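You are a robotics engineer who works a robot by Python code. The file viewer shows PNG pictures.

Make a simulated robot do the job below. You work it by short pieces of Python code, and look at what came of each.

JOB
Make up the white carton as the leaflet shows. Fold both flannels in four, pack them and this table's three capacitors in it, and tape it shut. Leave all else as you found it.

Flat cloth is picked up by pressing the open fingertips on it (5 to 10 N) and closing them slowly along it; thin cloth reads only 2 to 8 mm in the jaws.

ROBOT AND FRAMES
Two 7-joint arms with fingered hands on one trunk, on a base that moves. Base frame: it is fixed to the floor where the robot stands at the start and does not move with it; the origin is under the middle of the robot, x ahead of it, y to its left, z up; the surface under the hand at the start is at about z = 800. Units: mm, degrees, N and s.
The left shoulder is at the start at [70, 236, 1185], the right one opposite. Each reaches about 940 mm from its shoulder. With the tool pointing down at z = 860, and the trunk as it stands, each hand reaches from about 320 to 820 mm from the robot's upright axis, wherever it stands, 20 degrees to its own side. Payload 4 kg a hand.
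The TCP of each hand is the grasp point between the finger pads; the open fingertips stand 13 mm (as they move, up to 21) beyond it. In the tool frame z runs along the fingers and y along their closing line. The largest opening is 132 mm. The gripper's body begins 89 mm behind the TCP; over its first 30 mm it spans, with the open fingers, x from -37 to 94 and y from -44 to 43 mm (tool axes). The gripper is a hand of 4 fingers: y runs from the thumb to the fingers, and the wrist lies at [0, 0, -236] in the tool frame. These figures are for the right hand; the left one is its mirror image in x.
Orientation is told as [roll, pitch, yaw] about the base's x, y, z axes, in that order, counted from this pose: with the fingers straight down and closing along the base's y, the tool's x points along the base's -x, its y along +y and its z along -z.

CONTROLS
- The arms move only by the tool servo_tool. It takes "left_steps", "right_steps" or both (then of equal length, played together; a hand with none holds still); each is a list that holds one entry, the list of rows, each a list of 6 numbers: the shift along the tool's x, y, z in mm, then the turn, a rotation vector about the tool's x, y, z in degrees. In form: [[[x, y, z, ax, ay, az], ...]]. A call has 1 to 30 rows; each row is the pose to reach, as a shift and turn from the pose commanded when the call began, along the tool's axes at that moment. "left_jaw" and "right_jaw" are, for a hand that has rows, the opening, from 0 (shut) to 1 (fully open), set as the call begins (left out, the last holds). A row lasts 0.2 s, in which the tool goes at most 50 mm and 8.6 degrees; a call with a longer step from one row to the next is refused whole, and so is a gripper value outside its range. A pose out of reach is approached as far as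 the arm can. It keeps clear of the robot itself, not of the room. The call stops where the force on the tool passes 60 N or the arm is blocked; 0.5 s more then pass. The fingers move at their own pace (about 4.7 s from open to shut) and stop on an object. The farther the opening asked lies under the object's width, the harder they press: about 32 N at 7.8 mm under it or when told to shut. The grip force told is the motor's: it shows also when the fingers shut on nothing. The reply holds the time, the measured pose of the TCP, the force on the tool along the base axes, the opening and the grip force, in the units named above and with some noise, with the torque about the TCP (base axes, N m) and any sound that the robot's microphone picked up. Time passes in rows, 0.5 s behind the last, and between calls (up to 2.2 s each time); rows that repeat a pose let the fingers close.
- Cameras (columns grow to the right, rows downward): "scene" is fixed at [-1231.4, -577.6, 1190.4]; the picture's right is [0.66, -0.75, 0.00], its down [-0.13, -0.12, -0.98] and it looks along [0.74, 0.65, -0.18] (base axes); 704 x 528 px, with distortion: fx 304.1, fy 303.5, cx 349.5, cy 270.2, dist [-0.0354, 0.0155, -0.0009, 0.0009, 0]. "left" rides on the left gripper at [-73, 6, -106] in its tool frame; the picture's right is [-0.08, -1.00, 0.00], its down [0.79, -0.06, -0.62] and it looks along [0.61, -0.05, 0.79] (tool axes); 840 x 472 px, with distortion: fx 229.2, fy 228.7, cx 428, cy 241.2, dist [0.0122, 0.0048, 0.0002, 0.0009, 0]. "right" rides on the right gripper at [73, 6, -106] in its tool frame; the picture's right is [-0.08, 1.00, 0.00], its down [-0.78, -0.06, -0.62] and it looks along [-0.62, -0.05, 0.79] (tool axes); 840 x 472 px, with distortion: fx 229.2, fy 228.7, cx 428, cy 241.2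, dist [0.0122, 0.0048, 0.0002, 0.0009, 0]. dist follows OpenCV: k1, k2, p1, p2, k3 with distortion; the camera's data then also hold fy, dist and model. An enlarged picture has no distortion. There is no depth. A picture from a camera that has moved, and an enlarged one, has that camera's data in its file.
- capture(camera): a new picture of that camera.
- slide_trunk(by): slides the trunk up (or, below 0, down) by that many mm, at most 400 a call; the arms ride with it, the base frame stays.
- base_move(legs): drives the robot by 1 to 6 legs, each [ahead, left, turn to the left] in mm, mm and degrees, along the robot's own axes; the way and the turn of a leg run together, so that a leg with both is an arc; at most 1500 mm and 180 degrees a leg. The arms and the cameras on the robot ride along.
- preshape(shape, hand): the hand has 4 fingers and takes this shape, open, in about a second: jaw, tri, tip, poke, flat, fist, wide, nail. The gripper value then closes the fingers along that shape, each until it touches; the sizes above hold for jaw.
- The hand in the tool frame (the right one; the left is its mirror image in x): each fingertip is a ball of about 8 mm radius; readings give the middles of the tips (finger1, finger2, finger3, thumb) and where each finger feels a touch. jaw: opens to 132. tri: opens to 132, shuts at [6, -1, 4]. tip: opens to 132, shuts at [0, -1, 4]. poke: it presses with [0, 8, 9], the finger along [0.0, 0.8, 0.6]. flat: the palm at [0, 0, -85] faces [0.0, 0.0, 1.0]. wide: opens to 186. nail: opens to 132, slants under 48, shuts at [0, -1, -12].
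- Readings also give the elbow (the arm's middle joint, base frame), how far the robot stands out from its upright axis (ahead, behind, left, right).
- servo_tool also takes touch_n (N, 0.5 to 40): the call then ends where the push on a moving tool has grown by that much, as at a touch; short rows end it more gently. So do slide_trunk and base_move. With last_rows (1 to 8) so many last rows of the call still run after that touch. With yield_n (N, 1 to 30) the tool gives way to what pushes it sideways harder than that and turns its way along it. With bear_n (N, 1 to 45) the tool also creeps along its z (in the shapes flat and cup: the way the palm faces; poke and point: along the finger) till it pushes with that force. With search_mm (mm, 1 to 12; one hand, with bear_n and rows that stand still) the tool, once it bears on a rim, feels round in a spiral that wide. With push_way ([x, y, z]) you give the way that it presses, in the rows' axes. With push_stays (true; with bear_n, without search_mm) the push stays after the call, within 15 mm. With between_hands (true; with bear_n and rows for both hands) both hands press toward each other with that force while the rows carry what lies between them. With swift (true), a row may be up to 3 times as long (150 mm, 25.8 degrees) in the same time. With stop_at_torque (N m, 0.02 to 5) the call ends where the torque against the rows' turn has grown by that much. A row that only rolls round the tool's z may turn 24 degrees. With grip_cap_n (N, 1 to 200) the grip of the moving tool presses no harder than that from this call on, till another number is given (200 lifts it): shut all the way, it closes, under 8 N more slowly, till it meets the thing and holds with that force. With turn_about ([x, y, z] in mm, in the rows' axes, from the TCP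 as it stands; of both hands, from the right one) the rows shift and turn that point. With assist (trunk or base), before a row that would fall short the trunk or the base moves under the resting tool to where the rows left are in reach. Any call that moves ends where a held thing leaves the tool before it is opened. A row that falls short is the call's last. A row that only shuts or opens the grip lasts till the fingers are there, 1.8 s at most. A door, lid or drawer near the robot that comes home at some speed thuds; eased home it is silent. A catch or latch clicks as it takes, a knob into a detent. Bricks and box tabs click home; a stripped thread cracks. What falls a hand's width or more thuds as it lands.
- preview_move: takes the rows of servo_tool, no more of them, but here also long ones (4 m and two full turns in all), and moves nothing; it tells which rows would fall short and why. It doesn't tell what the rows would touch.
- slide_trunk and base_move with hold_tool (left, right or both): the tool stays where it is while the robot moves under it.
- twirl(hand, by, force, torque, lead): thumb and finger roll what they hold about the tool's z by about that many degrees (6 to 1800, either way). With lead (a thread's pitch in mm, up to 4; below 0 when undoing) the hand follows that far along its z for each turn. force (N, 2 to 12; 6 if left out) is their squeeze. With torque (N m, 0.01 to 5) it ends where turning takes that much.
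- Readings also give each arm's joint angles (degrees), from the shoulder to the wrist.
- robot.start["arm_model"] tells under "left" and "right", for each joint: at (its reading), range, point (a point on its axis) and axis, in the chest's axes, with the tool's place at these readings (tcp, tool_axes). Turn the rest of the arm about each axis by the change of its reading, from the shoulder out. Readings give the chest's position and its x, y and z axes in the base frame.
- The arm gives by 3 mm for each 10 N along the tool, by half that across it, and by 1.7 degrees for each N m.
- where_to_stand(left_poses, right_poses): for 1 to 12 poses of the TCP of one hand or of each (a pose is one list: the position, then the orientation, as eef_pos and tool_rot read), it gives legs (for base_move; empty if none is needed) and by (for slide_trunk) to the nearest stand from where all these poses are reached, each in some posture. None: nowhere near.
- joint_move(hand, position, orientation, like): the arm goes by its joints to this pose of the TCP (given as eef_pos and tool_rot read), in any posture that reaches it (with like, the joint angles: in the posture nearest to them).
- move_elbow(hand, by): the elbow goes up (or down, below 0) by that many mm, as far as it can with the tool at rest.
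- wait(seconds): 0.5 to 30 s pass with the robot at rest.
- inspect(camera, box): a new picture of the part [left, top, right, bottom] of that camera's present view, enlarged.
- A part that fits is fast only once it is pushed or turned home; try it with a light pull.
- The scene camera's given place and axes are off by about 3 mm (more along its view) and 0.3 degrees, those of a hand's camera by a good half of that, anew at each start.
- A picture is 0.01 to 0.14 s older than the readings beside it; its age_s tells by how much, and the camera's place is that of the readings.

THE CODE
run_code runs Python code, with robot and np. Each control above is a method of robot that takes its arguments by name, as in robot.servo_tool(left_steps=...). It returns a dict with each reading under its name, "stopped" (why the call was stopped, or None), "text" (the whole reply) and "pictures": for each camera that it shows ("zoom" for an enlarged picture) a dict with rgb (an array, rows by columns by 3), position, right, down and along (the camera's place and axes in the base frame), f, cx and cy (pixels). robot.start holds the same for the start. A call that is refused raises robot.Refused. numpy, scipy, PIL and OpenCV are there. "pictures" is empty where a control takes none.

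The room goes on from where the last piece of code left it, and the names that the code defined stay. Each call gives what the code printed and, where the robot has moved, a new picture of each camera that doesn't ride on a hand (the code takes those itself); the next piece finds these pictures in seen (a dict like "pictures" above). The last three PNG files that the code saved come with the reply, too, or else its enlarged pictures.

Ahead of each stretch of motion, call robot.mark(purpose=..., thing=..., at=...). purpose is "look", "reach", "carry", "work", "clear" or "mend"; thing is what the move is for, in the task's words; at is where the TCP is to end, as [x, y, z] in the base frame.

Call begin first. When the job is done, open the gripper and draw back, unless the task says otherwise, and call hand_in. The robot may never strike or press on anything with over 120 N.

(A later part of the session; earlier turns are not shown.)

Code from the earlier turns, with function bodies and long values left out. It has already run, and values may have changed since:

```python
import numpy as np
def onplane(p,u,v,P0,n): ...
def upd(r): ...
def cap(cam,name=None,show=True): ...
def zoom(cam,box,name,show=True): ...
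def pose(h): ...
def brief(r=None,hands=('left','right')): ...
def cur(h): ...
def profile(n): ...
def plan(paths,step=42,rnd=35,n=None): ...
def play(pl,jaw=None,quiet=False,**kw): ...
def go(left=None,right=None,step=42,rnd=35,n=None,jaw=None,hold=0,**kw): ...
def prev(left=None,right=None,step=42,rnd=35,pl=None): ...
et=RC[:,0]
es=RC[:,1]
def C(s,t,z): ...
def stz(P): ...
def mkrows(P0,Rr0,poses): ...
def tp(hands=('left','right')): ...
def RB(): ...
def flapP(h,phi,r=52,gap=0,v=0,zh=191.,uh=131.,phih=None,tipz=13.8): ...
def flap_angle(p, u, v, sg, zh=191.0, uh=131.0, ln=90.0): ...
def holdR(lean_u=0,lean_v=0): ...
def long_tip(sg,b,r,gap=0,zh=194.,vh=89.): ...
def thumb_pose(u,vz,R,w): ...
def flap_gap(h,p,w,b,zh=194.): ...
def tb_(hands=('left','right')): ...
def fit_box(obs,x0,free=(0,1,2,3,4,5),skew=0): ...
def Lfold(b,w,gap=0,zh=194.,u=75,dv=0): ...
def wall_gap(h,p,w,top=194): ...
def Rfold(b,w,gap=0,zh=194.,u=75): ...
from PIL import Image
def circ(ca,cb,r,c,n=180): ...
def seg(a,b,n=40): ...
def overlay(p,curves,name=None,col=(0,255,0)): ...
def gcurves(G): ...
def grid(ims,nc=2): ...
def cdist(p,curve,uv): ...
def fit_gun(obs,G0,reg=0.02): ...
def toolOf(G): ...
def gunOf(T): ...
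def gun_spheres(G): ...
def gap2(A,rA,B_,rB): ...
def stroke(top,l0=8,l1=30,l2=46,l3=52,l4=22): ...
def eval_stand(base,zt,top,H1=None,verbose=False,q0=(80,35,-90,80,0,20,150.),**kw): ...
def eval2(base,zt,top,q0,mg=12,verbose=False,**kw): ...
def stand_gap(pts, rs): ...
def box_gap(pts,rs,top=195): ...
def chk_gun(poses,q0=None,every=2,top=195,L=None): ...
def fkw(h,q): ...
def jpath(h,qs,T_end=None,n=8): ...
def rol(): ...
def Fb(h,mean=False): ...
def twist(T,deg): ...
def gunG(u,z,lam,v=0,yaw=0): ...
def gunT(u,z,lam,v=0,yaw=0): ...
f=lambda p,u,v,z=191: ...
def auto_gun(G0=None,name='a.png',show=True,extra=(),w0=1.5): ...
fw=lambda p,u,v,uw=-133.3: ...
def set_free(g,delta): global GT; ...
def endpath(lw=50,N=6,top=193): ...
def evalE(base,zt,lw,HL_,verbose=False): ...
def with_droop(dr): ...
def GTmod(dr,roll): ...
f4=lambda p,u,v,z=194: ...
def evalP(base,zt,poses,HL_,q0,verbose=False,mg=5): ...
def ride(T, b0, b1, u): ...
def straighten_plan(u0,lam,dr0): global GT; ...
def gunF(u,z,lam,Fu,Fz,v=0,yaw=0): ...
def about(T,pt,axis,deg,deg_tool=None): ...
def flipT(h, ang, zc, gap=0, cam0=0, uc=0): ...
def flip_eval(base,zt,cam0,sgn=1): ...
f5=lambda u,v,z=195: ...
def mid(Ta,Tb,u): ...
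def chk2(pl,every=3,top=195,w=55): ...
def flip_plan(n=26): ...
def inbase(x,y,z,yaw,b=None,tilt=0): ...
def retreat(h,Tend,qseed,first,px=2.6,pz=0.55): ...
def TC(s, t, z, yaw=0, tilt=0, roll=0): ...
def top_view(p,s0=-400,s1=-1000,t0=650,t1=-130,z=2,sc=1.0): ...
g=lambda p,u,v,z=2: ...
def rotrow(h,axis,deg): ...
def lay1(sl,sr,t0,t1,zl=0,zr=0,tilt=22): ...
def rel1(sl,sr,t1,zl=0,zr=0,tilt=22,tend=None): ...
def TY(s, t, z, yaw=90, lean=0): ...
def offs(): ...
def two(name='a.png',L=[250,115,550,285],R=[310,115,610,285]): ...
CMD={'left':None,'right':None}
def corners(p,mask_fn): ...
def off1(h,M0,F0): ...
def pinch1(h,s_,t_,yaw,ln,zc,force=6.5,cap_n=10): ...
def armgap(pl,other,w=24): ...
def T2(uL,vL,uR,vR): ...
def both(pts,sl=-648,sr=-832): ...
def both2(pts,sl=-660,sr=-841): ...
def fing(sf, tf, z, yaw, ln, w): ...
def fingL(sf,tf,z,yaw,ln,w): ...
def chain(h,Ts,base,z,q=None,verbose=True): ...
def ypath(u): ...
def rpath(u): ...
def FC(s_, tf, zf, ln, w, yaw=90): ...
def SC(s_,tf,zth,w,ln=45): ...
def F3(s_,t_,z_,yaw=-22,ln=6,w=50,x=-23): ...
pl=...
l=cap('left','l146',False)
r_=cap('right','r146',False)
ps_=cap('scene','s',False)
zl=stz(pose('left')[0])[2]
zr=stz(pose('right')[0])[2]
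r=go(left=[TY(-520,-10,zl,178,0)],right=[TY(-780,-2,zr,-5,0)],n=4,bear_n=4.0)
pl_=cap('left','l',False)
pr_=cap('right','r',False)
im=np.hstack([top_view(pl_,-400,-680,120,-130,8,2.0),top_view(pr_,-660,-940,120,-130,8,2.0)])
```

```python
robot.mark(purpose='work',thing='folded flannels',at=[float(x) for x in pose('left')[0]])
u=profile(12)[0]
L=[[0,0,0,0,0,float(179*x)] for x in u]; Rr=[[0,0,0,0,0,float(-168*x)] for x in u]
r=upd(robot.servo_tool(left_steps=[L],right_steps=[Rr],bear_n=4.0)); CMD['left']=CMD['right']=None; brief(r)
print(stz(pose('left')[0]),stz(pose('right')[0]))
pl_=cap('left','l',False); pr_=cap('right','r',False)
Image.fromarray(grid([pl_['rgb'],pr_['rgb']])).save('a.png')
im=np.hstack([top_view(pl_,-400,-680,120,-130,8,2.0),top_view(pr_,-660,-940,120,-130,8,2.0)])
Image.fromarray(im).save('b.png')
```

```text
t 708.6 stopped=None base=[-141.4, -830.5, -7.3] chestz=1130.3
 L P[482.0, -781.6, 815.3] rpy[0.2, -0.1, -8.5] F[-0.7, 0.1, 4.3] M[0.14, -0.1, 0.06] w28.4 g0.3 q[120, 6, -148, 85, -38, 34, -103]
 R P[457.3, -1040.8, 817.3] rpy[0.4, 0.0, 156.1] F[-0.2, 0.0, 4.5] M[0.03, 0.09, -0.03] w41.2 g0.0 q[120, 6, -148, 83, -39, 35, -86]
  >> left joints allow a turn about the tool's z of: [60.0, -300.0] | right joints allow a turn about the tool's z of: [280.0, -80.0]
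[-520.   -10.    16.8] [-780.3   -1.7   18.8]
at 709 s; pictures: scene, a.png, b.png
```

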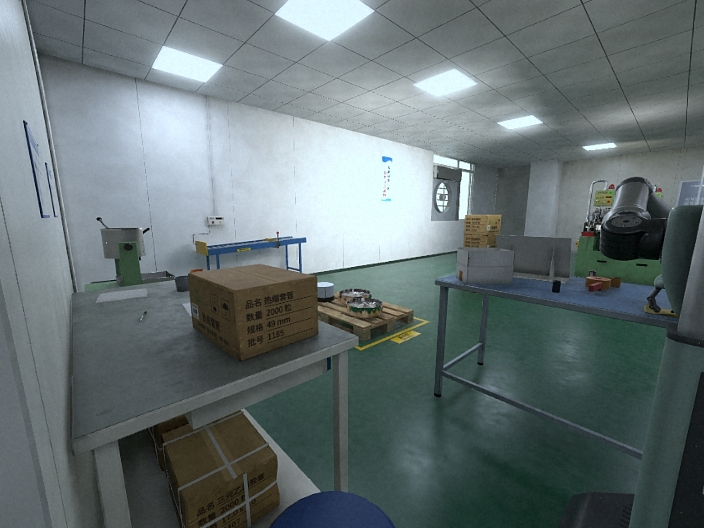

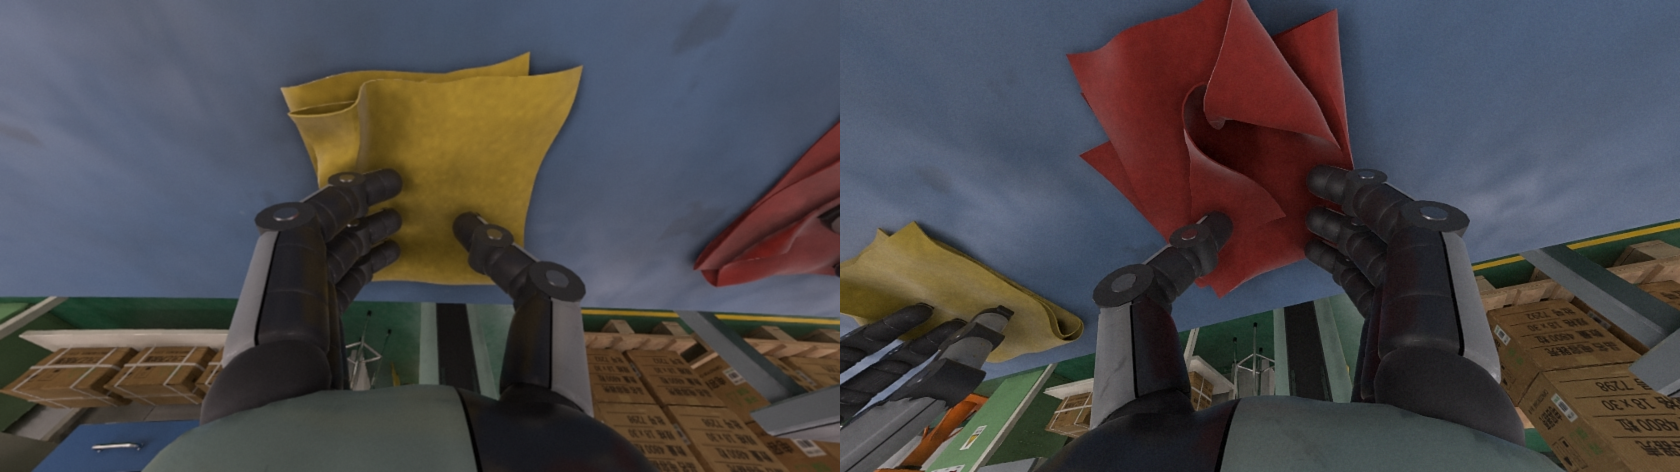

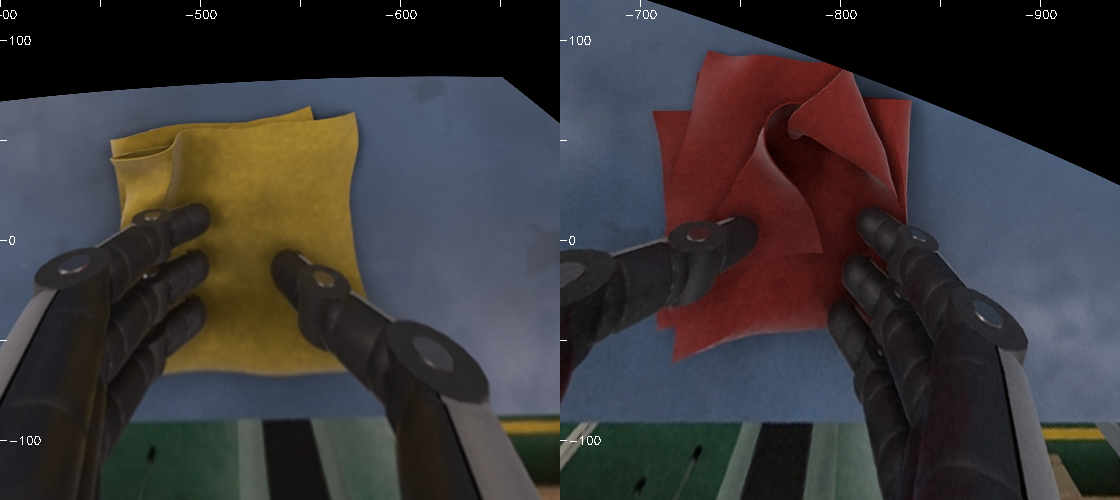

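```python
two('a.png',L=[290,160,590,330],R=[260,160,560,330])
z=zoom('right',[210,0,530,180],'c',True)
```

```text
at 709 s; pictures: a.png, c.png
```

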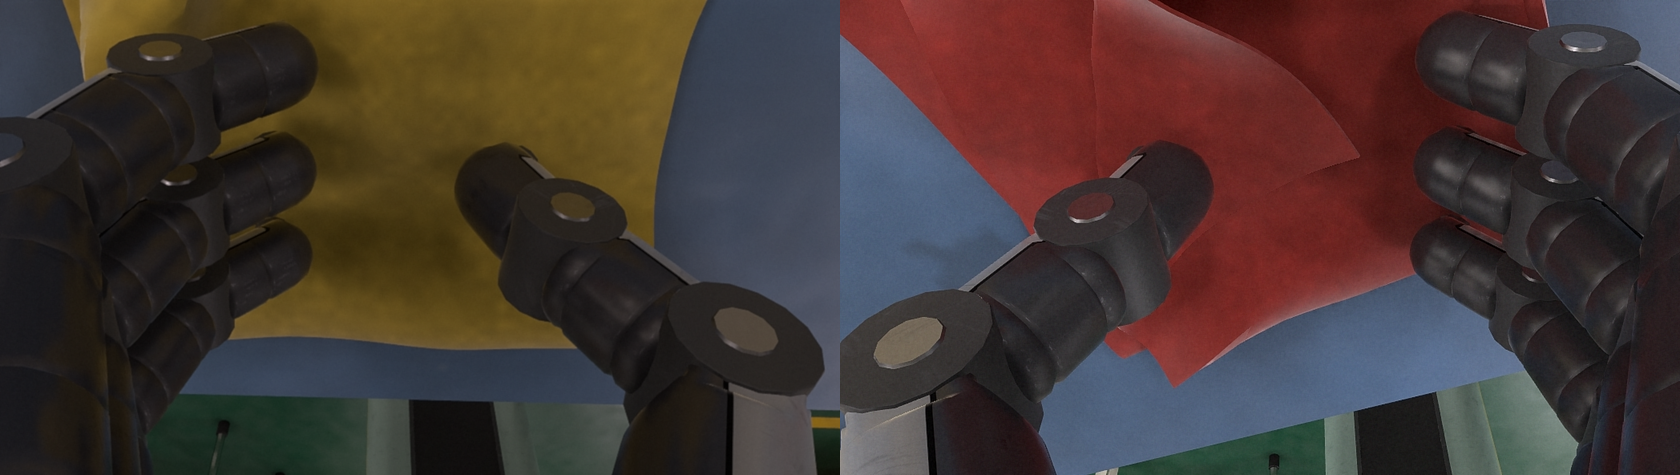

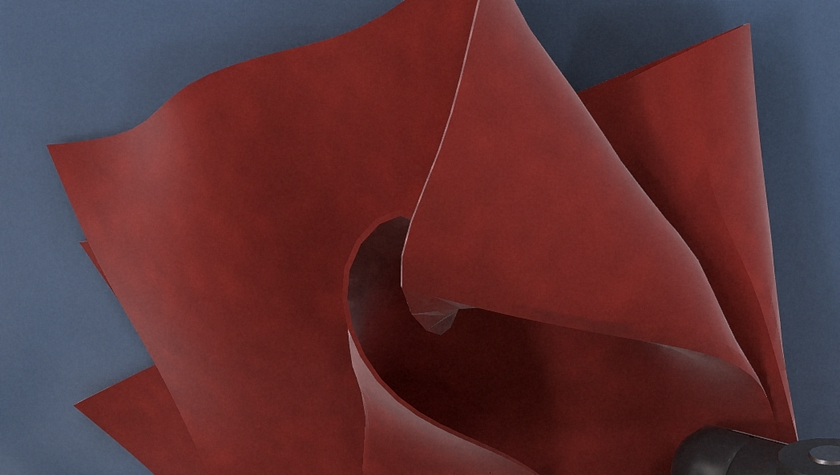

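```python
Pl,Rl=pose('left'); Pr,Rr_=pose('right')
TL=(Pl-59*et,Rl); TR=(Pr-74*et,Rr_)
robot.mark(purpose='work',thing='folded flannels',at=[float(x) for x in TL[0]])
r=go(left=[TL],right=[TR],n=6,bear_n=3.5)
tp(['left','right'])
pl_=cap('left','l',False); pr_=cap('right','r',False)
Image.fromarray(grid([pl_['rgb'],pr_['rgb']])).save('a.png')
im=np.hstack([top_view(pl_,-400,-680,70,-180,5,2.0),top_view(pr_,-660,-940,70,-180,5,2.0)])
Image.fromarray(im).save('b.png')
```

```text
t 710.6 stopped=None base=[-141.4, -830.5, -7.3] chestz=1129.2
 L P[423.9, -774.6, 814.6] rpy[0.3, -0.2, -8.4] F[0.6, -0.9, 3.4] M[0.11, -0.04, 0.01] w28.4 g0.1 q[124, 11, -144, 99, -40, 26, -98]
 R P[383.5, -1032.0, 817.1] rpy[0.3, 0.1, 155.8] F[0.5, -0.5, 2.5] M[0.02, 0.06, 0.0] w40.8 g0.0 q[124, 13, -143, 101, -42, 25, -80]
  >> left joints allow a turn about the tool's z of: [70.0, -280.0] | right joints allow a turn about the tool's z of: [270.0, -90.0]
  left [-520.4  -68.5   16.1] [[-498.5, -45.4, 11.4], [-499.9, -68.5, 11.1], [-497.7, -90.1, 10.4], [-544.7, -69.7, 12.5]]
  right [-780.8  -76.1   18.6] [[-813.9, -62.5, 13.1], [-807.9, -84.6, 13.4], [-800.3, -106.3, 13.1], [-752.3, -67.3, 16.1]]
at 711 s; pictures: scene, a.png, b.png
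```

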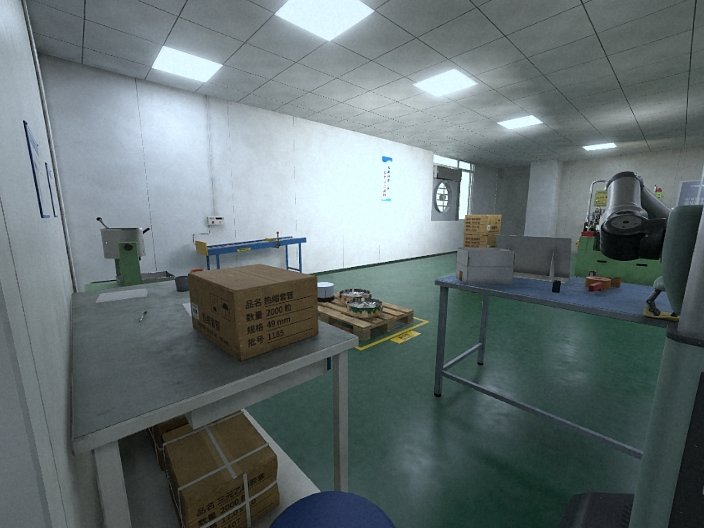

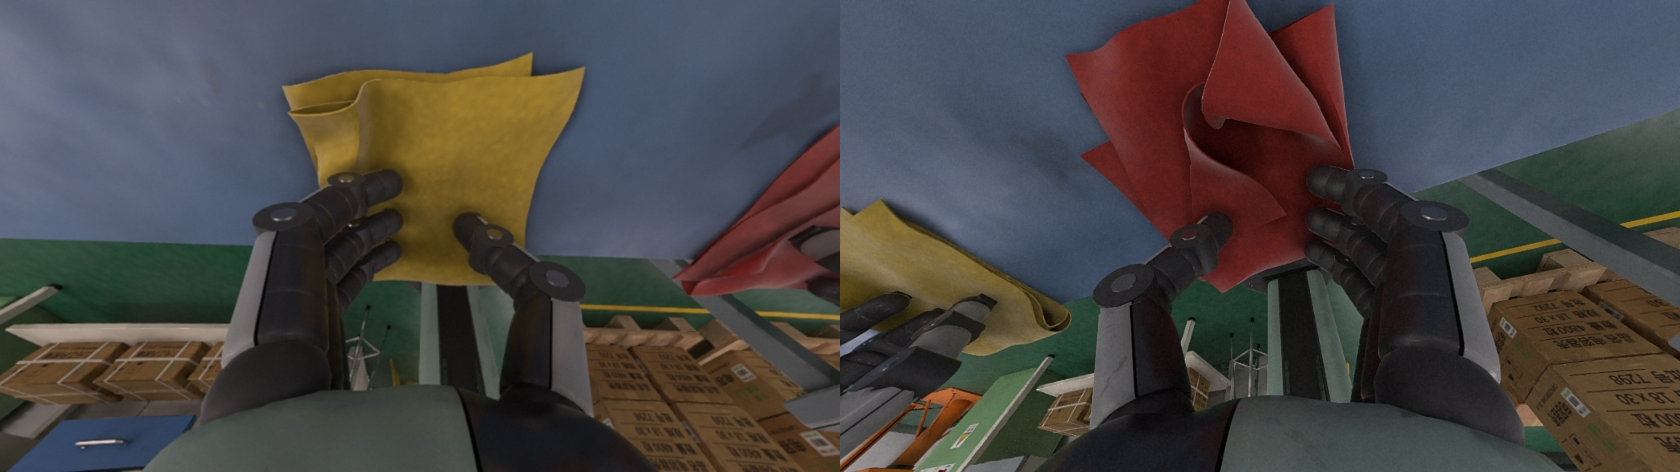

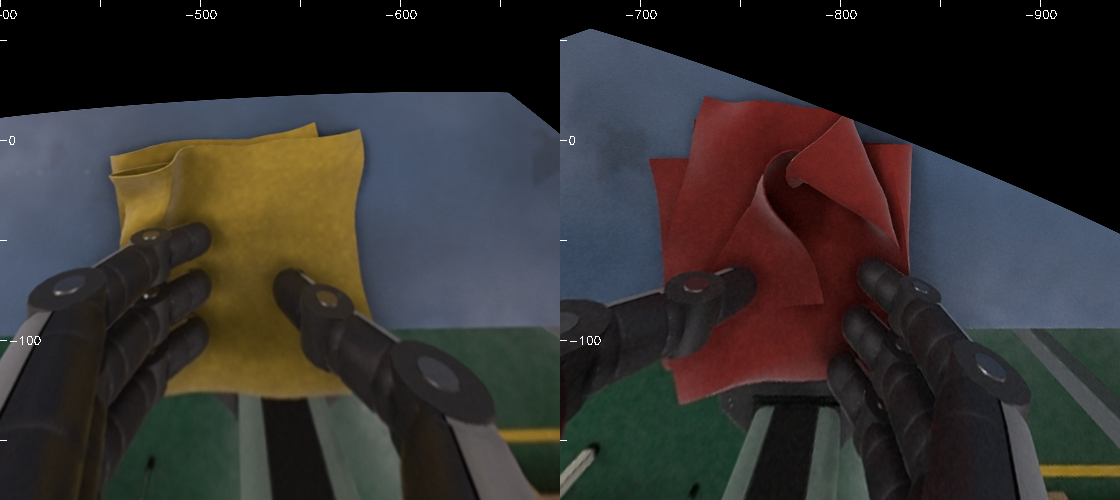

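```python
sL,sR=-522,-771
yl=-1; yr=163
Lp=[TY(-520.4,-70,42,yl+4,0),TY(-521,-112,58,45,10),FC(sL,-178,38,28,40),FC(sL,-154,-16,44,40),FC(sL,-134,-22,45,40)]
Rp=[TY(-780.8,-78,46,yr-3,0),TY(-776,-114,60,126,10),FC(sR,-173,40,28,40),FC(sR,-149,-13.5,44,40),FC(sR,-129,-19.5,45,40)]
pl=plan({'left':Lp,'right':Rp},step=40,rnd=20)
print(len(pl['left']))
for h in pl:
    for T in pl[h]:
        P,R=T
        tt=[stz(P+R@np.array(x)).round().astype(int).tolist() for x in ([23,28,5],[0,28,5],[-23,28,5],[0,-30,4])]
        print(h,stz(P).round(),tt)
prev(pl=pl)
```

```text
19
left [-520.  -69.   29.] [[-493, -93, 24], [-492, -70, 25], [-492, -47, 25], [-550, -69, 25]]
left [-520.  -73.   43.] [[-495, -99, 38], [-493, -76, 38], [-490, -53, 38], [-550, -70, 39]]
left [-521.  -79.   46.] [[-498, -108, 39], [-493, -85, 39], [-488, -63, 40], [-550, -73, 43]]
left [-521.  -86.   48.] [[-502, -116, 41], [-494, -94, 41], [-487, -73, 42], [-549, -76, 46]]
left [-521.  -92.   50.] [[-506, -124, 43], [-496, -104, 43], [-486, -83, 43], [-548, -79, 49]]
left [-521.  -99.   53.] [[-510, -132, 44], [-498, -113, 45], [-486, -93, 45], [-547, -83, 52]]
left [-521. -105.   55.] [[-514, -140, 46], [-500, -121, 46], [-485, -103, 47], [-545, -86, 56]]
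left [-521. -111.   58.] [[-518, -146, 48], [-502, -130, 48], [-486, -114, 48], [-543, -90, 59]]
left [-521. -117.   58.] [[-522, -152, 47], [-504, -138, 47], [-487, -123, 47], [-540, -94, 60]]
left [-521. -123.   57.] [[-526, -157, 45], [-507, -145, 45], [-488, -132, 46], [-538, -98, 61]]
left [-521. -129.   57.] [[-530, -162, 43], [-510, -152, 44], [-489, -141, 45], [-535, -103, 62]]
left [-522. -135.   57.] [[-534, -166, 42], [-512, -158, 43], [-491, -150, 43], [-532, -108, 63]]
left [-522. -141.   56.] [[-537, -170, 41], [-515, -164, 41], [-493, -158, 42], [-529, -113, 64]]
left [-522. -147.   56.] [[-541, -174, 39], [-518, -170, 40], [-495, -167, 40], [-526, -119, 65]]
left [-522. -153.   56.] [[-544, -177, 38], [-521, -176, 38], [-498, -175, 39], [-523, -125, 66]]
left [-522. -150.   41.] [[-545, -171, 22], [-522, -171, 22], [-499, -171, 22], [-522, -123, 54]]
left [-522. -143.   22.] [[-545, -161, 0], [-522, -161, 0], [-499, -161, 0], [-522, -117, 37]]
left [-522. -130.    6.] [[-545, -147, -17], [-522, -147, -17], [-499, -147, -17], [-522, -106, 24]]
left [-522. -118.    1.] [[-545, -134, -22], [-522, -134, -22], [-499, -134, -22], [-522, -94, 20]]
right [-781.  -77.   30.] [[-815, -64, 25], [-807, -86, 25], [-800, -107, 25], [-752, -67, 26]]
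right [-780.  -80.   46.] [[-815, -70, 41], [-806, -91, 41], [-798, -112, 41], [-753, -69, 43]]
right [-780.  -86.   49.] [[-815, -79, 43], [-804, -99, 43], [-794, -119, 43], [-753, -72, 46]]
right [-779.  -92.   51.] [[-815, -88, 45], [-802, -107, 45], [-790, -126, 44], [-754, -75, 49]]
right [-778.  -98.   54.] [[-814, -97, 46], [-800, -115, 46], [-785, -133, 46], [-755, -79, 52]]
right [-777. -103.   56.] [[-813, -106, 48], [-797, -122, 47], [-781, -139, 47], [-756, -82, 56]]
right [-777. -109.   58.] [[-812, -114, 49], [-794, -129, 49], [-777, -144, 49], [-757, -86, 59]]
right [-776. -115.   60.] [[-810, -123, 50], [-791, -136, 50], [-773, -150, 50], [-758, -90, 61]]
right [-775. -120.   60.] [[-808, -131, 49], [-789, -142, 49], [-769, -154, 48], [-760, -94, 62]]
right [-774. -125.   59.] [[-806, -138, 47], [-786, -148, 47], [-765, -158, 47], [-762, -98, 63]]
right [-774. -130.   59.] [[-804, -146, 46], [-783, -154, 46], [-761, -162, 45], [-763, -102, 64]]
right [-773. -135.   59.] [[-802, -153, 45], [-780, -159, 44], [-758, -165, 44], [-765, -107, 65]]
right [-772. -141.   58.] [[-799, -160, 43], [-777, -164, 43], [-754, -168, 42], [-767, -112, 66]]
right [-772. -146.   58.] [[-797, -167, 42], [-774, -169, 41], [-751, -171, 41], [-769, -117, 67]]
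right [-771. -149.   54.] [[-794, -170, 36], [-771, -171, 36], [-748, -171, 36], [-771, -120, 65]]
right [-771. -143.   38.] [[-794, -163, 18], [-771, -163, 18], [-748, -163, 18], [-771, -116, 51]]
right [-771. -137.   21.] [[-794, -155, -1], [-771, -155, -1], [-748, -155, -1], [-771, -111, 37]]
right [-771. -124.    7.] [[-794, -140, -16], [-771, -140, -16], [-748, -140, -16], [-771, -99, 25]]
right [-771. -113.    4.] [[-794, -129, -20], [-771, -129, -20], [-748, -129, -20], [-771, -89, 22]]
every row is in reach
left fingertips at the last pose, as now bent (base frame): [[365.0, -745.0, 779.0], [363.0, -768.0, 780.0], [360.0, -790.0, 779.0], [394.0, -771.0, 813.0]]
right fingertips at the last pose, as now bent (base frame): [[330.0, -1038.0, 779.0], [333.0, -1015.0, 779.0], [335.0, -992.0, 779.0], [372.0, -1020.0, 821.0]]
at 711 s; pictures: scene
```

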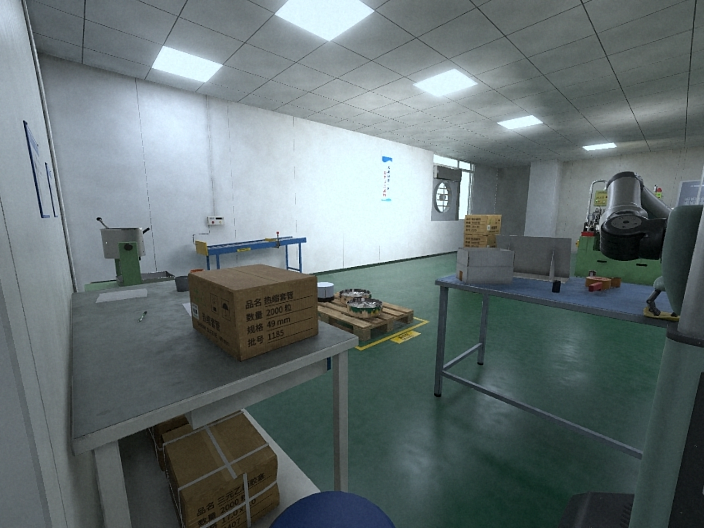

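```python
robot.mark(purpose='reach',thing='folded flannels',at=[float(x) for x in Lp[-1][0]])
r=play(pl,jaw={'left':40/132,'right':44.5/132})
tp(['left','right'])
pl_=cap('left','l',False); pr_=cap('right','r',False)
Image.fromarray(grid([pl_['rgb'],pr_['rgb']])).save('a.png')
two('b.png')
```

```text
t 715.1 stopped=None base=[-141.4, -830.5, -7.3] chestz=1128.8
 L P[374.2, -769.3, 799.0] rpy[-44.8, 0.1, 82.9] F[0.5, -0.1, -0.4] M[-0.01, -0.01, 0.04] w39.6 g0.0 q[109, 16, -131, 133, -71, -51, 28]
 R P[348.7, -1017.3, 802.1] rpy[-44.7, 0.0, 82.8] F[0.0, -0.8, 1.5] M[0.11, 0.19, 0.07] w44.8 g0.0 q[110, 16, -131, 132, -70, -50, 27]
  >> left joints allow a turn about the tool's z of: [200.0, -150.0] | right joints allow a turn about the tool's z of: [150.0, -200.0]
  left [-521.4 -118.4    0.5] [[-498.7, -133.9, -23.9], [-521.6, -134.9, -22.4], [-544.8, -134.7, -23.2], [-521.0, -95.0, 17.2]]
  right [-770.7 -112.4    3.6] [[-793.4, -129.5, -21.3], [-770.4, -130.7, -21.8], [-747.6, -131.3, -21.3], [-770.5, -88.4, 23.3]]
at 715 s; pictures: scene, a.png, b.png
```

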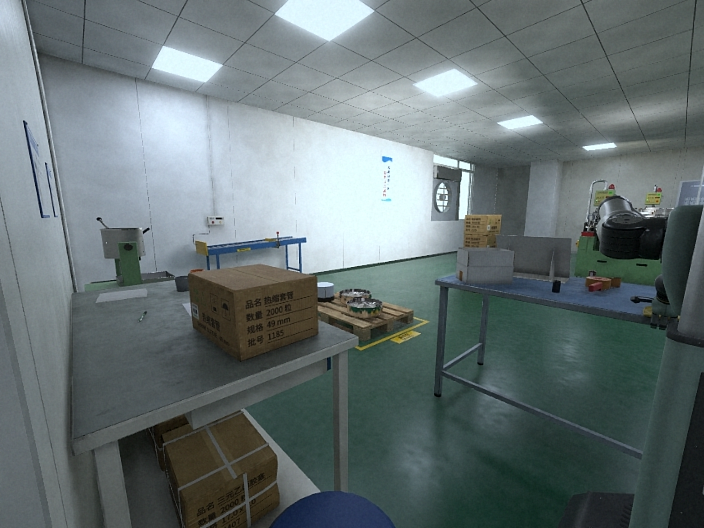

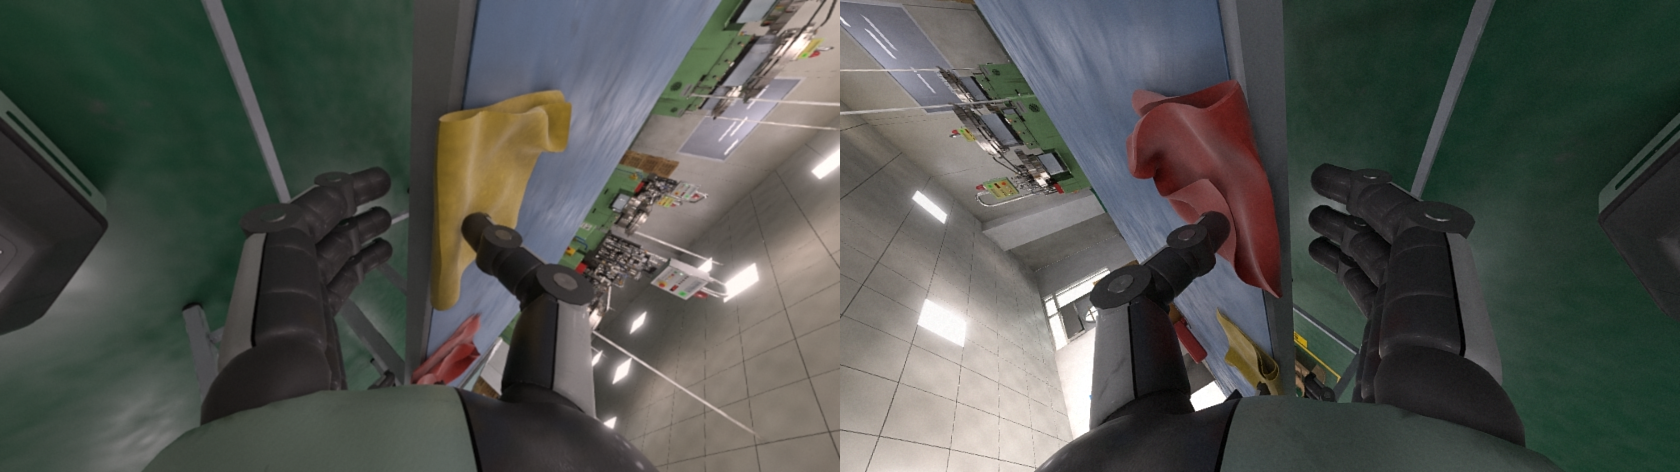

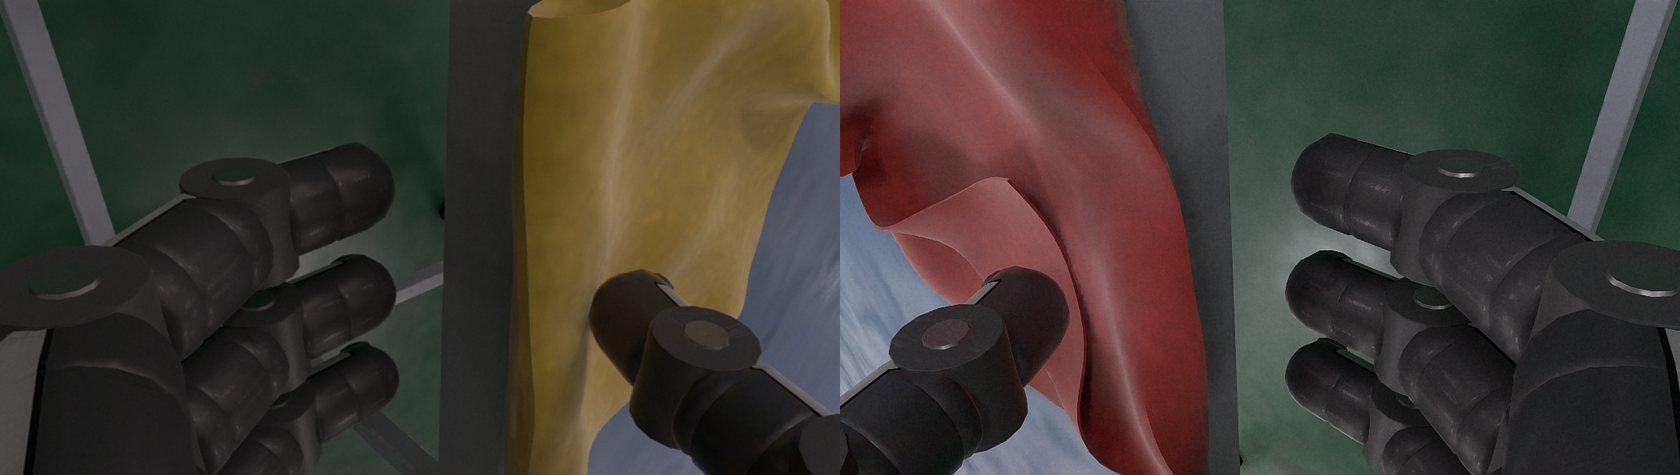

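```python
a=zoom('left',[370,295,520,395],'a',False); b=zoom('right',[360,295,510,405],'b',False)
Image.fromarray(grid([a['rgb'],b['rgb']])).save('a.png')
c=zoom('left',[330,70,630,330],'c',False); d=zoom('right',[230,60,530,320],'d',False)
Image.fromarray(grid([c['rgb'],d['rgb']])).save('b.png')
print(a['rgb'].shape,b['rgb'].shape,c['rgb'].shape,stz(a['position']),stz(b['position']))
```

```text
(475, 840, 3) (475, 840, 3) (475, 840, 3) [-448.4 -197.7   72.2] [-844.2 -192.    76.1]
at 715 s; pictures: a.png, b.png
```

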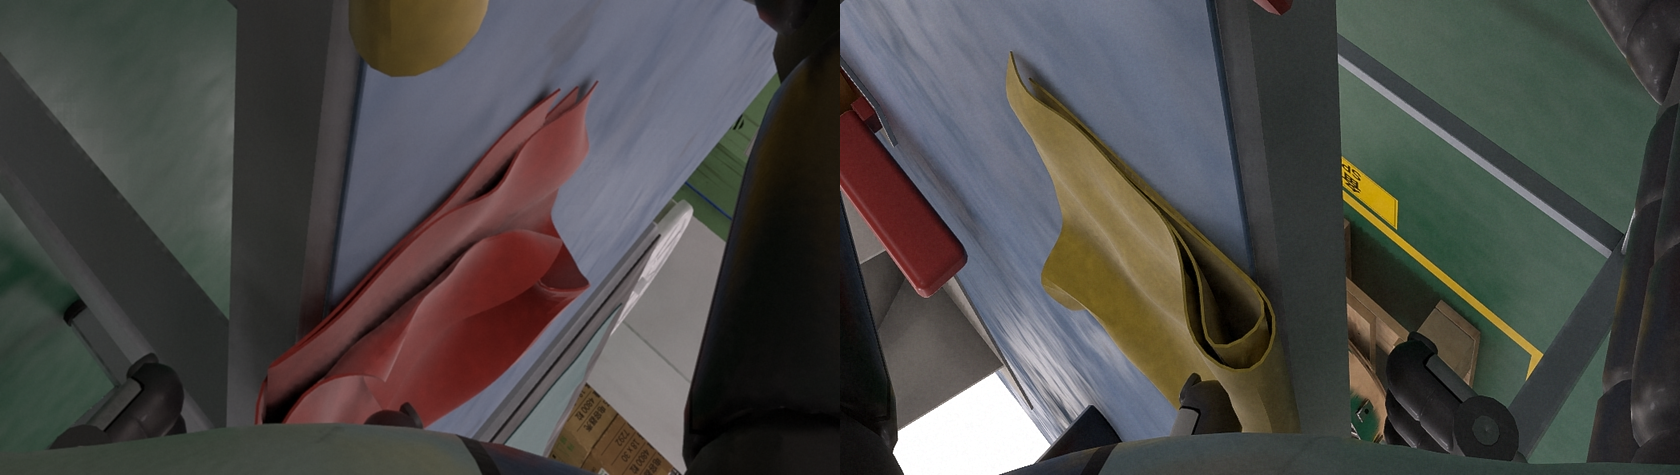

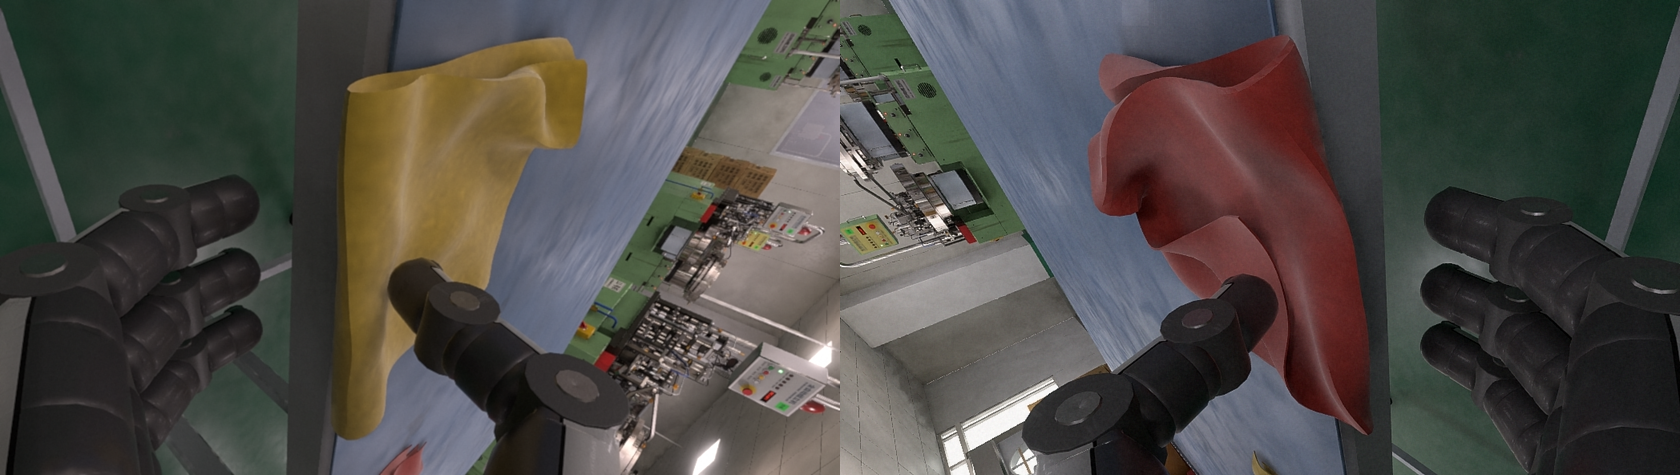

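```python
def ons(p,u,v,s_): return stz(onplane(p,u,v,C(s_,0,0),es)).round(1)
def ont(p,u,v,t_): return stz(onplane(p,u,v,C(0,t_,0),et)).round(1)
print('yellow right end',[ons(b,u,v,-585) for u,v in((435,320),(428,300),(415,365),(380,365),(350,320),(412,277))])
print('red left end',[ons(a,u,v,-712) for u,v in((258,400),(268,368),(328,312),(285,420))])
for t_ in(-110,-118): print('red lip',t_,[ont(d,u,v,t_) for u,v in((455,40),(490,185),(522,260),(528,340),(528,430))])
for t_ in(-115,-123): print('yel lip',t_,[ont(c,u,v,t_) for u,v in((348,90),(340,200),(337,300),(332,400))])
print('edges',g(d,435,20,0),g(c,392,40,0))
```

```text
yellow right end [array([-585. , -109. ,    4.4]), array([-585. , -104.5,    2.1]), array([-585. , -112.4,   15.2]), array([-585. , -106.3,   20.9]), array([-585. ,  -93.6,   18.8]), array([-585. ,  -97.7,    0.8])]
red left end [array([-712. , -124.2,    3. ]), array([-712. , -118.2,   -0.5]), array([-712. ,  -99.6,   -0.1]), array([-712. , -122.5,   10. ])]
red lip -110 [array([-838.6, -110. ,    9. ]), array([-806.8, -110. ,    3.4]), array([-780.3, -110. ,   -6.7]), array([-747.6, -110. ,   -7.3]), array([-699.8, -110. ,   -4.2])]
red lip -118 [array([-839.1, -118. ,   15.6]), array([-810.5, -118. ,   10.5]), array([-786.6, -118. ,    1.4]), array([-757. , -118. ,    0.8]), array([-713.9, -118. ,    3.6])]
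yel lip -115 [array([-468. , -115. ,   -1.9]), array([-495.1, -115. ,   -0.8]), array([-527.5, -115. ,    2.4]), array([-573. , -115. ,    5.8])]
yel lip -123 [array([-466.1, -123. ,    5.3]), array([-490.6, -123. ,    6.3]), array([-519.9, -123. ,    9.2]), array([-561. , -123. ,   12.3])]
edges [-841.8  -92.4    0. ] [-457.8 -103.4    0. ]
at 715 s; pictures: none, as the robot has not moved
```

```python
tfL,tfR=-116.5,-110.0
L1=[FC(sL,-126,-21,45,40),FC(sL,-118,-19,45,35),SC(sL,tfL,19,29),SC(sL,tfL,18,24),SC(sL,tfL,17,22)]
R1=[FC(sR,-120,-19,45,42),FC(sR,-112,-15,45,36),SC(sR,tfR,24,31),SC(sR,tfR,23,25),SC(sR,tfR,22,22)]
robot.mark(purpose='reach',thing='folded flannels',at=[float(x) for x in L1[-1][0]])
r=play({'left':L1,'right':R1},jaw={'left':21/132,'right':21/132},grip_cap_n=6)
tp(['left','right'])
c=zoom('left',[330,70,630,330],'c',False); d=zoom('right',[230,60,530,320],'d',False)
Image.fromarray(grid([c['rgb'],d['rgb']])).save('b.png')
```

```text
t 716.5 stopped=None base=[-141.4, -830.5, -7.3] chestz=1129.4
 L P[385.1, -770.5, 803.7] rpy[-44.7, 0.0, 82.9] F[0.0, -0.1, -0.5] M[-0.01, -0.06, 0.03] w21.6 g0.0 q[109, 18, -130, 132, -69, -50, 24]
 R P[361.1, -1018.7, 809.2] rpy[-44.7, 0.0, 82.8] F[0.3, -0.8, 1.4] M[0.11, 0.21, 0.07] w20.4 g0.1 q[108, 20, -128, 131, -70, -49, 21]
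  >> left joints allow a turn about the tool's z of: [200.0, -150.0] | right joints allow a turn about the tool's z of: [150.0, -200.0]
  left [-521.2 -107.5    5.2] [[-498.5, -116.7, -11.1], [-521.4, -116.1, -12.2], [-544.4, -117.6, -12.1], [-520.7, -91.0, 16.7]]
  right [-770.5 -100.    10.7] [[-792.6, -108.7, -7.3], [-771.3, -109.7, -7.0], [-747.9, -110.5, -6.0], [-771.0, -82.6, 21.9]]
at 717 s; pictures: scene, b.png
```

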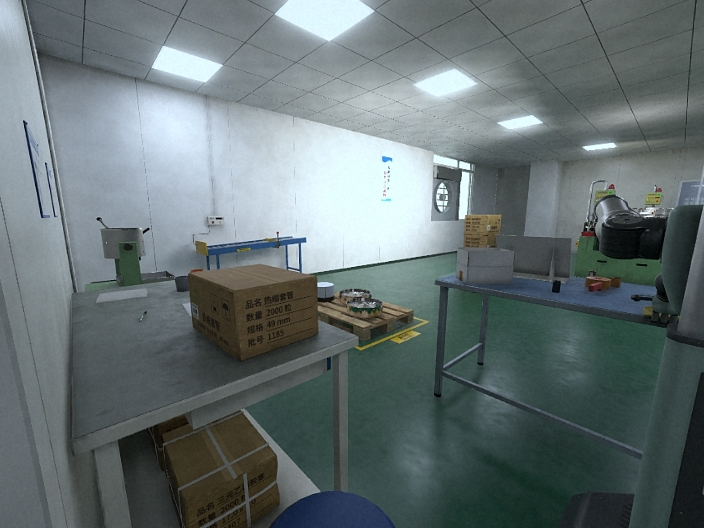

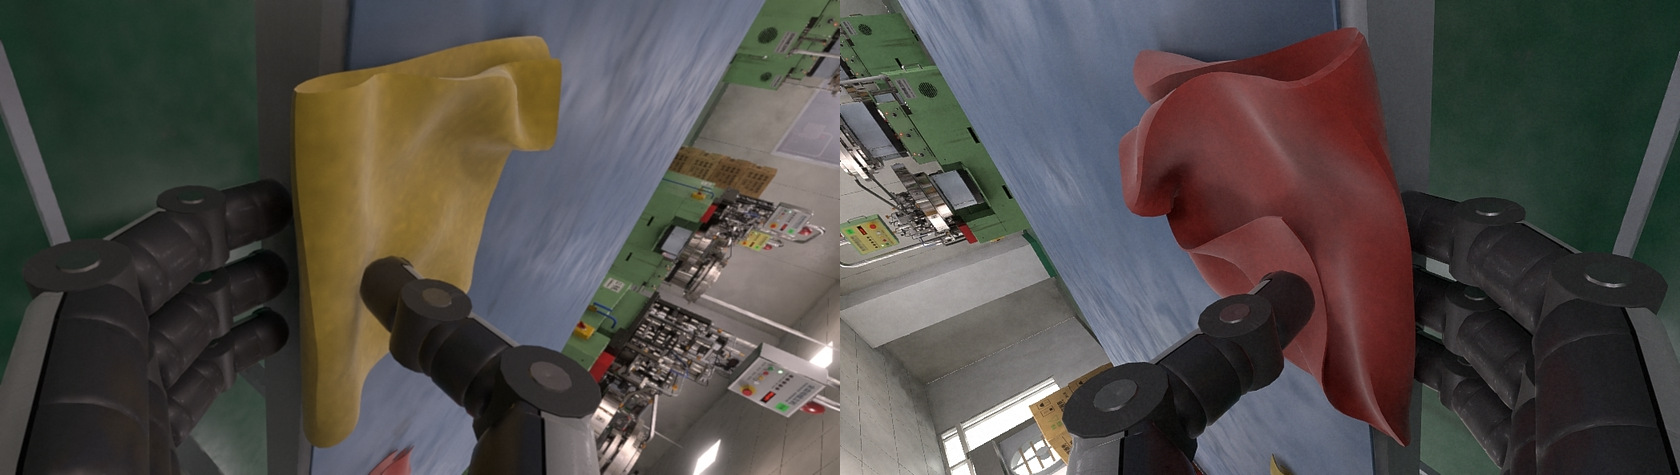

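```python
wl=[19,15,11,8,6,6,6]; zl=[15.5,14,13.5,13.5,13.5,13.5,13.5]
wr=[18,14,10,7,5,5,5]; zr=[21,19.5,17.5,16,15.5,15.5,15.5]
L1=[SC(sL,tfL,z_,w_) for z_,w_ in zip(zl,wl)]; R1=[SC(sR,tfR,z_,w_) for z_,w_ in zip(zr,wr)]
robot.mark(purpose='reach',thing='folded flannels',at=[float(x) for x in L1[-1][0]])
r=play({'left':L1,'right':R1},jaw={'left':0,'right':0},grip_cap_n=6)
tp(['left','right']); print(r['text'])
c=zoom('left',[330,70,630,330],'c',False); d=zoom('right',[230,60,530,320],'d',False)
Image.fromarray(grid([c['rgb'],d['rgb']])).save('b.png')
```

```text
t 718.4 stopped=None base=[-141.4, -830.5, -7.3] chestz=1129.7
 L P[379.3, -770.6, 806.1] rpy[-44.7, 0.1, 82.9] F[-1.6, -0.4, 0.9] M[-0.03, -0.04, 0.05] w0.0 g5.0 q[110, 17, -130, 133, -70, -50, 26]
 R P[354.9, -1017.9, 810.1] rpy[-44.7, 0.0, 82.8] F[-1.0, -0.6, 4.2] M[0.12, 0.21, 0.06] w0.0 g4.4 q[108, 19, -128, 132, -71, -49, 24]
  >> left_mean force: [-0.63, -0.17, 0.73] | left_touch: [[-24.7, 1.5, 14.4], -, -, -] | right_mean force: [-0.95, -0.59, 3.5] | right_touch: [[20.4, 3.1, 14.8], -, -, -] | left joints allow a turn about the tool's z of: [200.0, -150.0] | right joints allow a turn about the tool's z of: [150.0, -200.0]
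  left [-522.1 -113.2    7.6] [[-498.9, -111.2, 1.6], [-522.2, -115.2, -1.7], [-545.7, -110.6, 1.6], [-521.6, -101.0, 12.4]]
  right [-770.5 -106.2   11.6] [[-792.9, -105.9, 3.7], [-770.3, -109.4, -0.1], [-747.7, -105.8, 3.7], [-770.3, -97.5, 14.9]]
t: 718.4
left_eef_pos: [379.3, -770.6, 806.1]
left_tool_rot: [-44.7, 0.1, 82.9]
left_force: [-1.6, -0.4, 0.9]
left_mean force: [-0.63, -0.17, 0.73]
left_moment: [-0.03, -0.04, 0.05]
left_width: 0.0
left_gripper_force: 5.0
left_shape: jaw
left_fingertips: [[-23.2, 2.7, 5.7], [0.1, 7.9, 5.2], [23.6, 2.4, 6.1], [-0.4, -12.1, 5.2]]
left_touch: [[-24.7, 1.5, 14.4], -, -, -]
left_joint angles: [109.5, 16.8, -130.2, 132.8, -70.3, -49.6, 26.1]
left_elbow: [291.0, -570.1, 1224.0]
right_eef_pos: [354.9, -1017.9, 810.1]
right_tool_rot: [-44.7, 0.0, 82.8]
right_force: [-1.0, -0.6, 4.2]
right_mean force: [-0.95, -0.59, 3.5]
right_moment: [0.12, 0.21, 0.06]
right_width: 0.0
right_gripper_force: 4.4
right_shape: jaw
right_fingertips: [[22.4, 5.3, 5.8], [-0.2, 10.5, 6.1], [-22.8, 5.2, 5.9], [-0.2, -8.5, 3.8]]
right_touch: [[20.4, 3.1, 14.8], -, -, -]
right_joint angles: [108.5, 18.6, -127.9, 132.0, -71.4, -49.1, 23.9]
right_elbow: [211.8, -1201.0, 1219.0]
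left joints allow a turn about the tool's z of: [200.0, -150.0]
right joints allow a turn about the tool's z of: [150.0, -200.0]
trunk travel left (down, up): [-609.0, 331.0]
robot x, y, heading: [-141.4, -830.5, -7.3]
stands out: [540.0, 290.0, 400.0, 400.0]
chest position: [-137.5, -831.9, 1129.7]
chest axes: [[0.9924, -0.1233, -0.0028], [0.1233, 0.9924, 0.0], [0.0028, -0.0003, 1.0]]
at 719 s; pictures: scene, b.png
```

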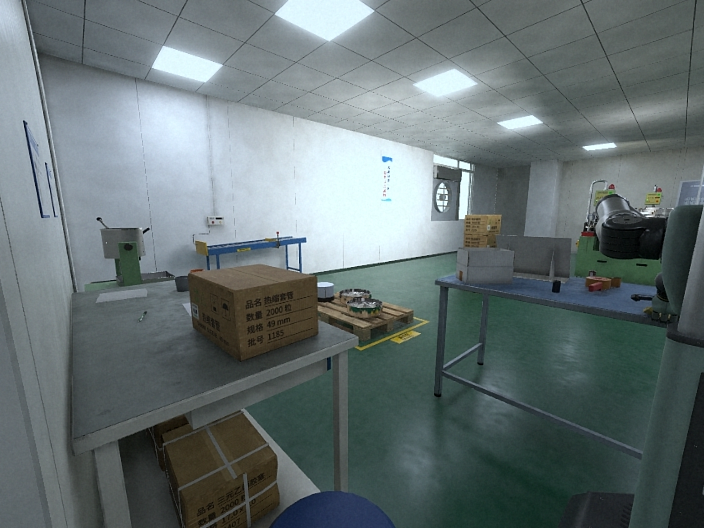

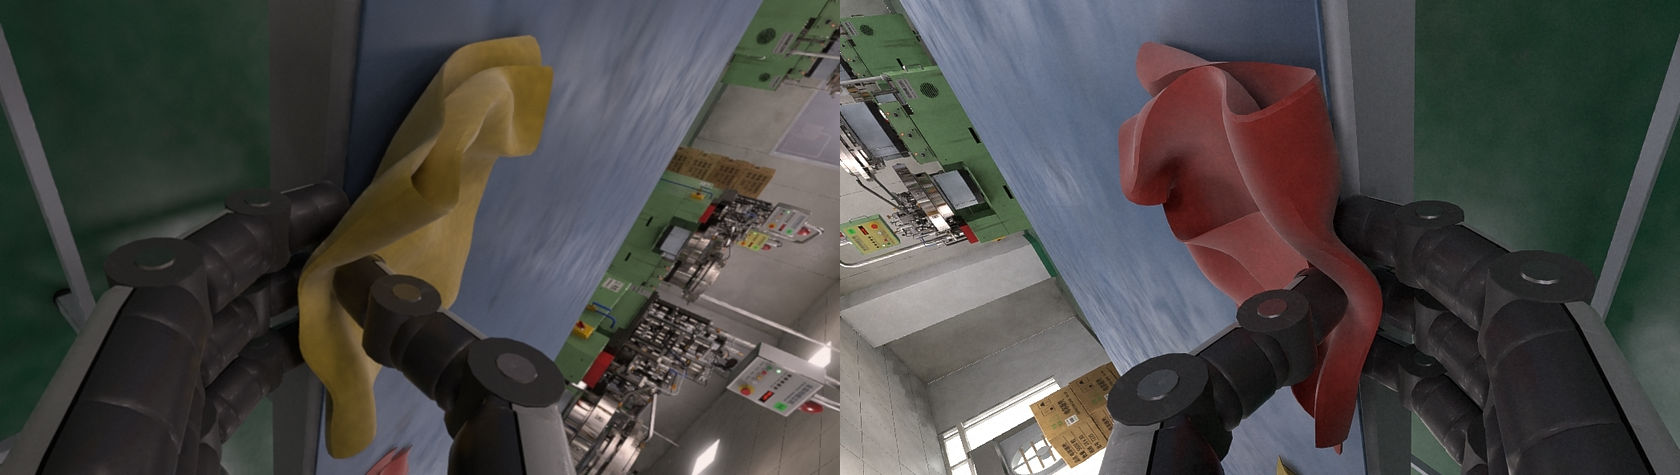

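```python
Lp=[TY(sL,-114,24,90,44),TY(sL,-92,85,90,28),TY(sL,-50,175,90,5)]
Rp=[TY(sR,-107,28,90,44),TY(sR,-88,88,90,28),TY(sR,-50,178,90,5)]
robot.mark(purpose='carry',thing='folded flannels',at=[float(x) for x in Lp[-1][0]])
r=go(left=Lp,right=Rp,step=32,rnd=20)
tp(['left','right'])
pl_=cap('left','l',False); pr_=cap('right','r',False)
Image.fromarray(grid([pl_['rgb'],pr_['rgb']])).save('a.png')
z=zoom('scene',[600,225,704,335],'c',True)
```

```text
t 721.2 stopped=None base=[-141.4, -830.5, -7.3] chestz=1129.6
 L P[441.4, -777.6, 972.2] rpy[-5.1, 0.2, 82.8] F[0.0, -0.1, -0.7] M[0.0, 0.0, 0.02] w0.0 g6.0 q[128, 22, -119, 95, -72, 29, -20]
 R P[411.1, -1024.6, 976.1] rpy[-5.2, 0.0, 83.0] F[-0.1, -0.2, 0.7] M[0.04, 0.02, -0.01] w0.0 g5.6 q[128, 22, -118, 94, -73, 29, -20]
  >> left joints allow a turn about the tool's z of: [160.0, -190.0] | right joints allow a turn about the tool's z of: [190.0, -160.0]
  left [-521.2  -50.7  173.7] [[-498.2, -48.3, 169.9], [-521.2, -59.5, 165.8], [-543.9, -52.5, 169.4], [-521.7, -41.1, 170.5]]
  right [-770.   -49.6  177.6] [[-792.7, -51.7, 171.5], [-770.2, -60.4, 170.3], [-747.0, -54.2, 172.2], [-769.6, -41.1, 174.4]]
at 722 s; pictures: scene, a.png, c.png
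```

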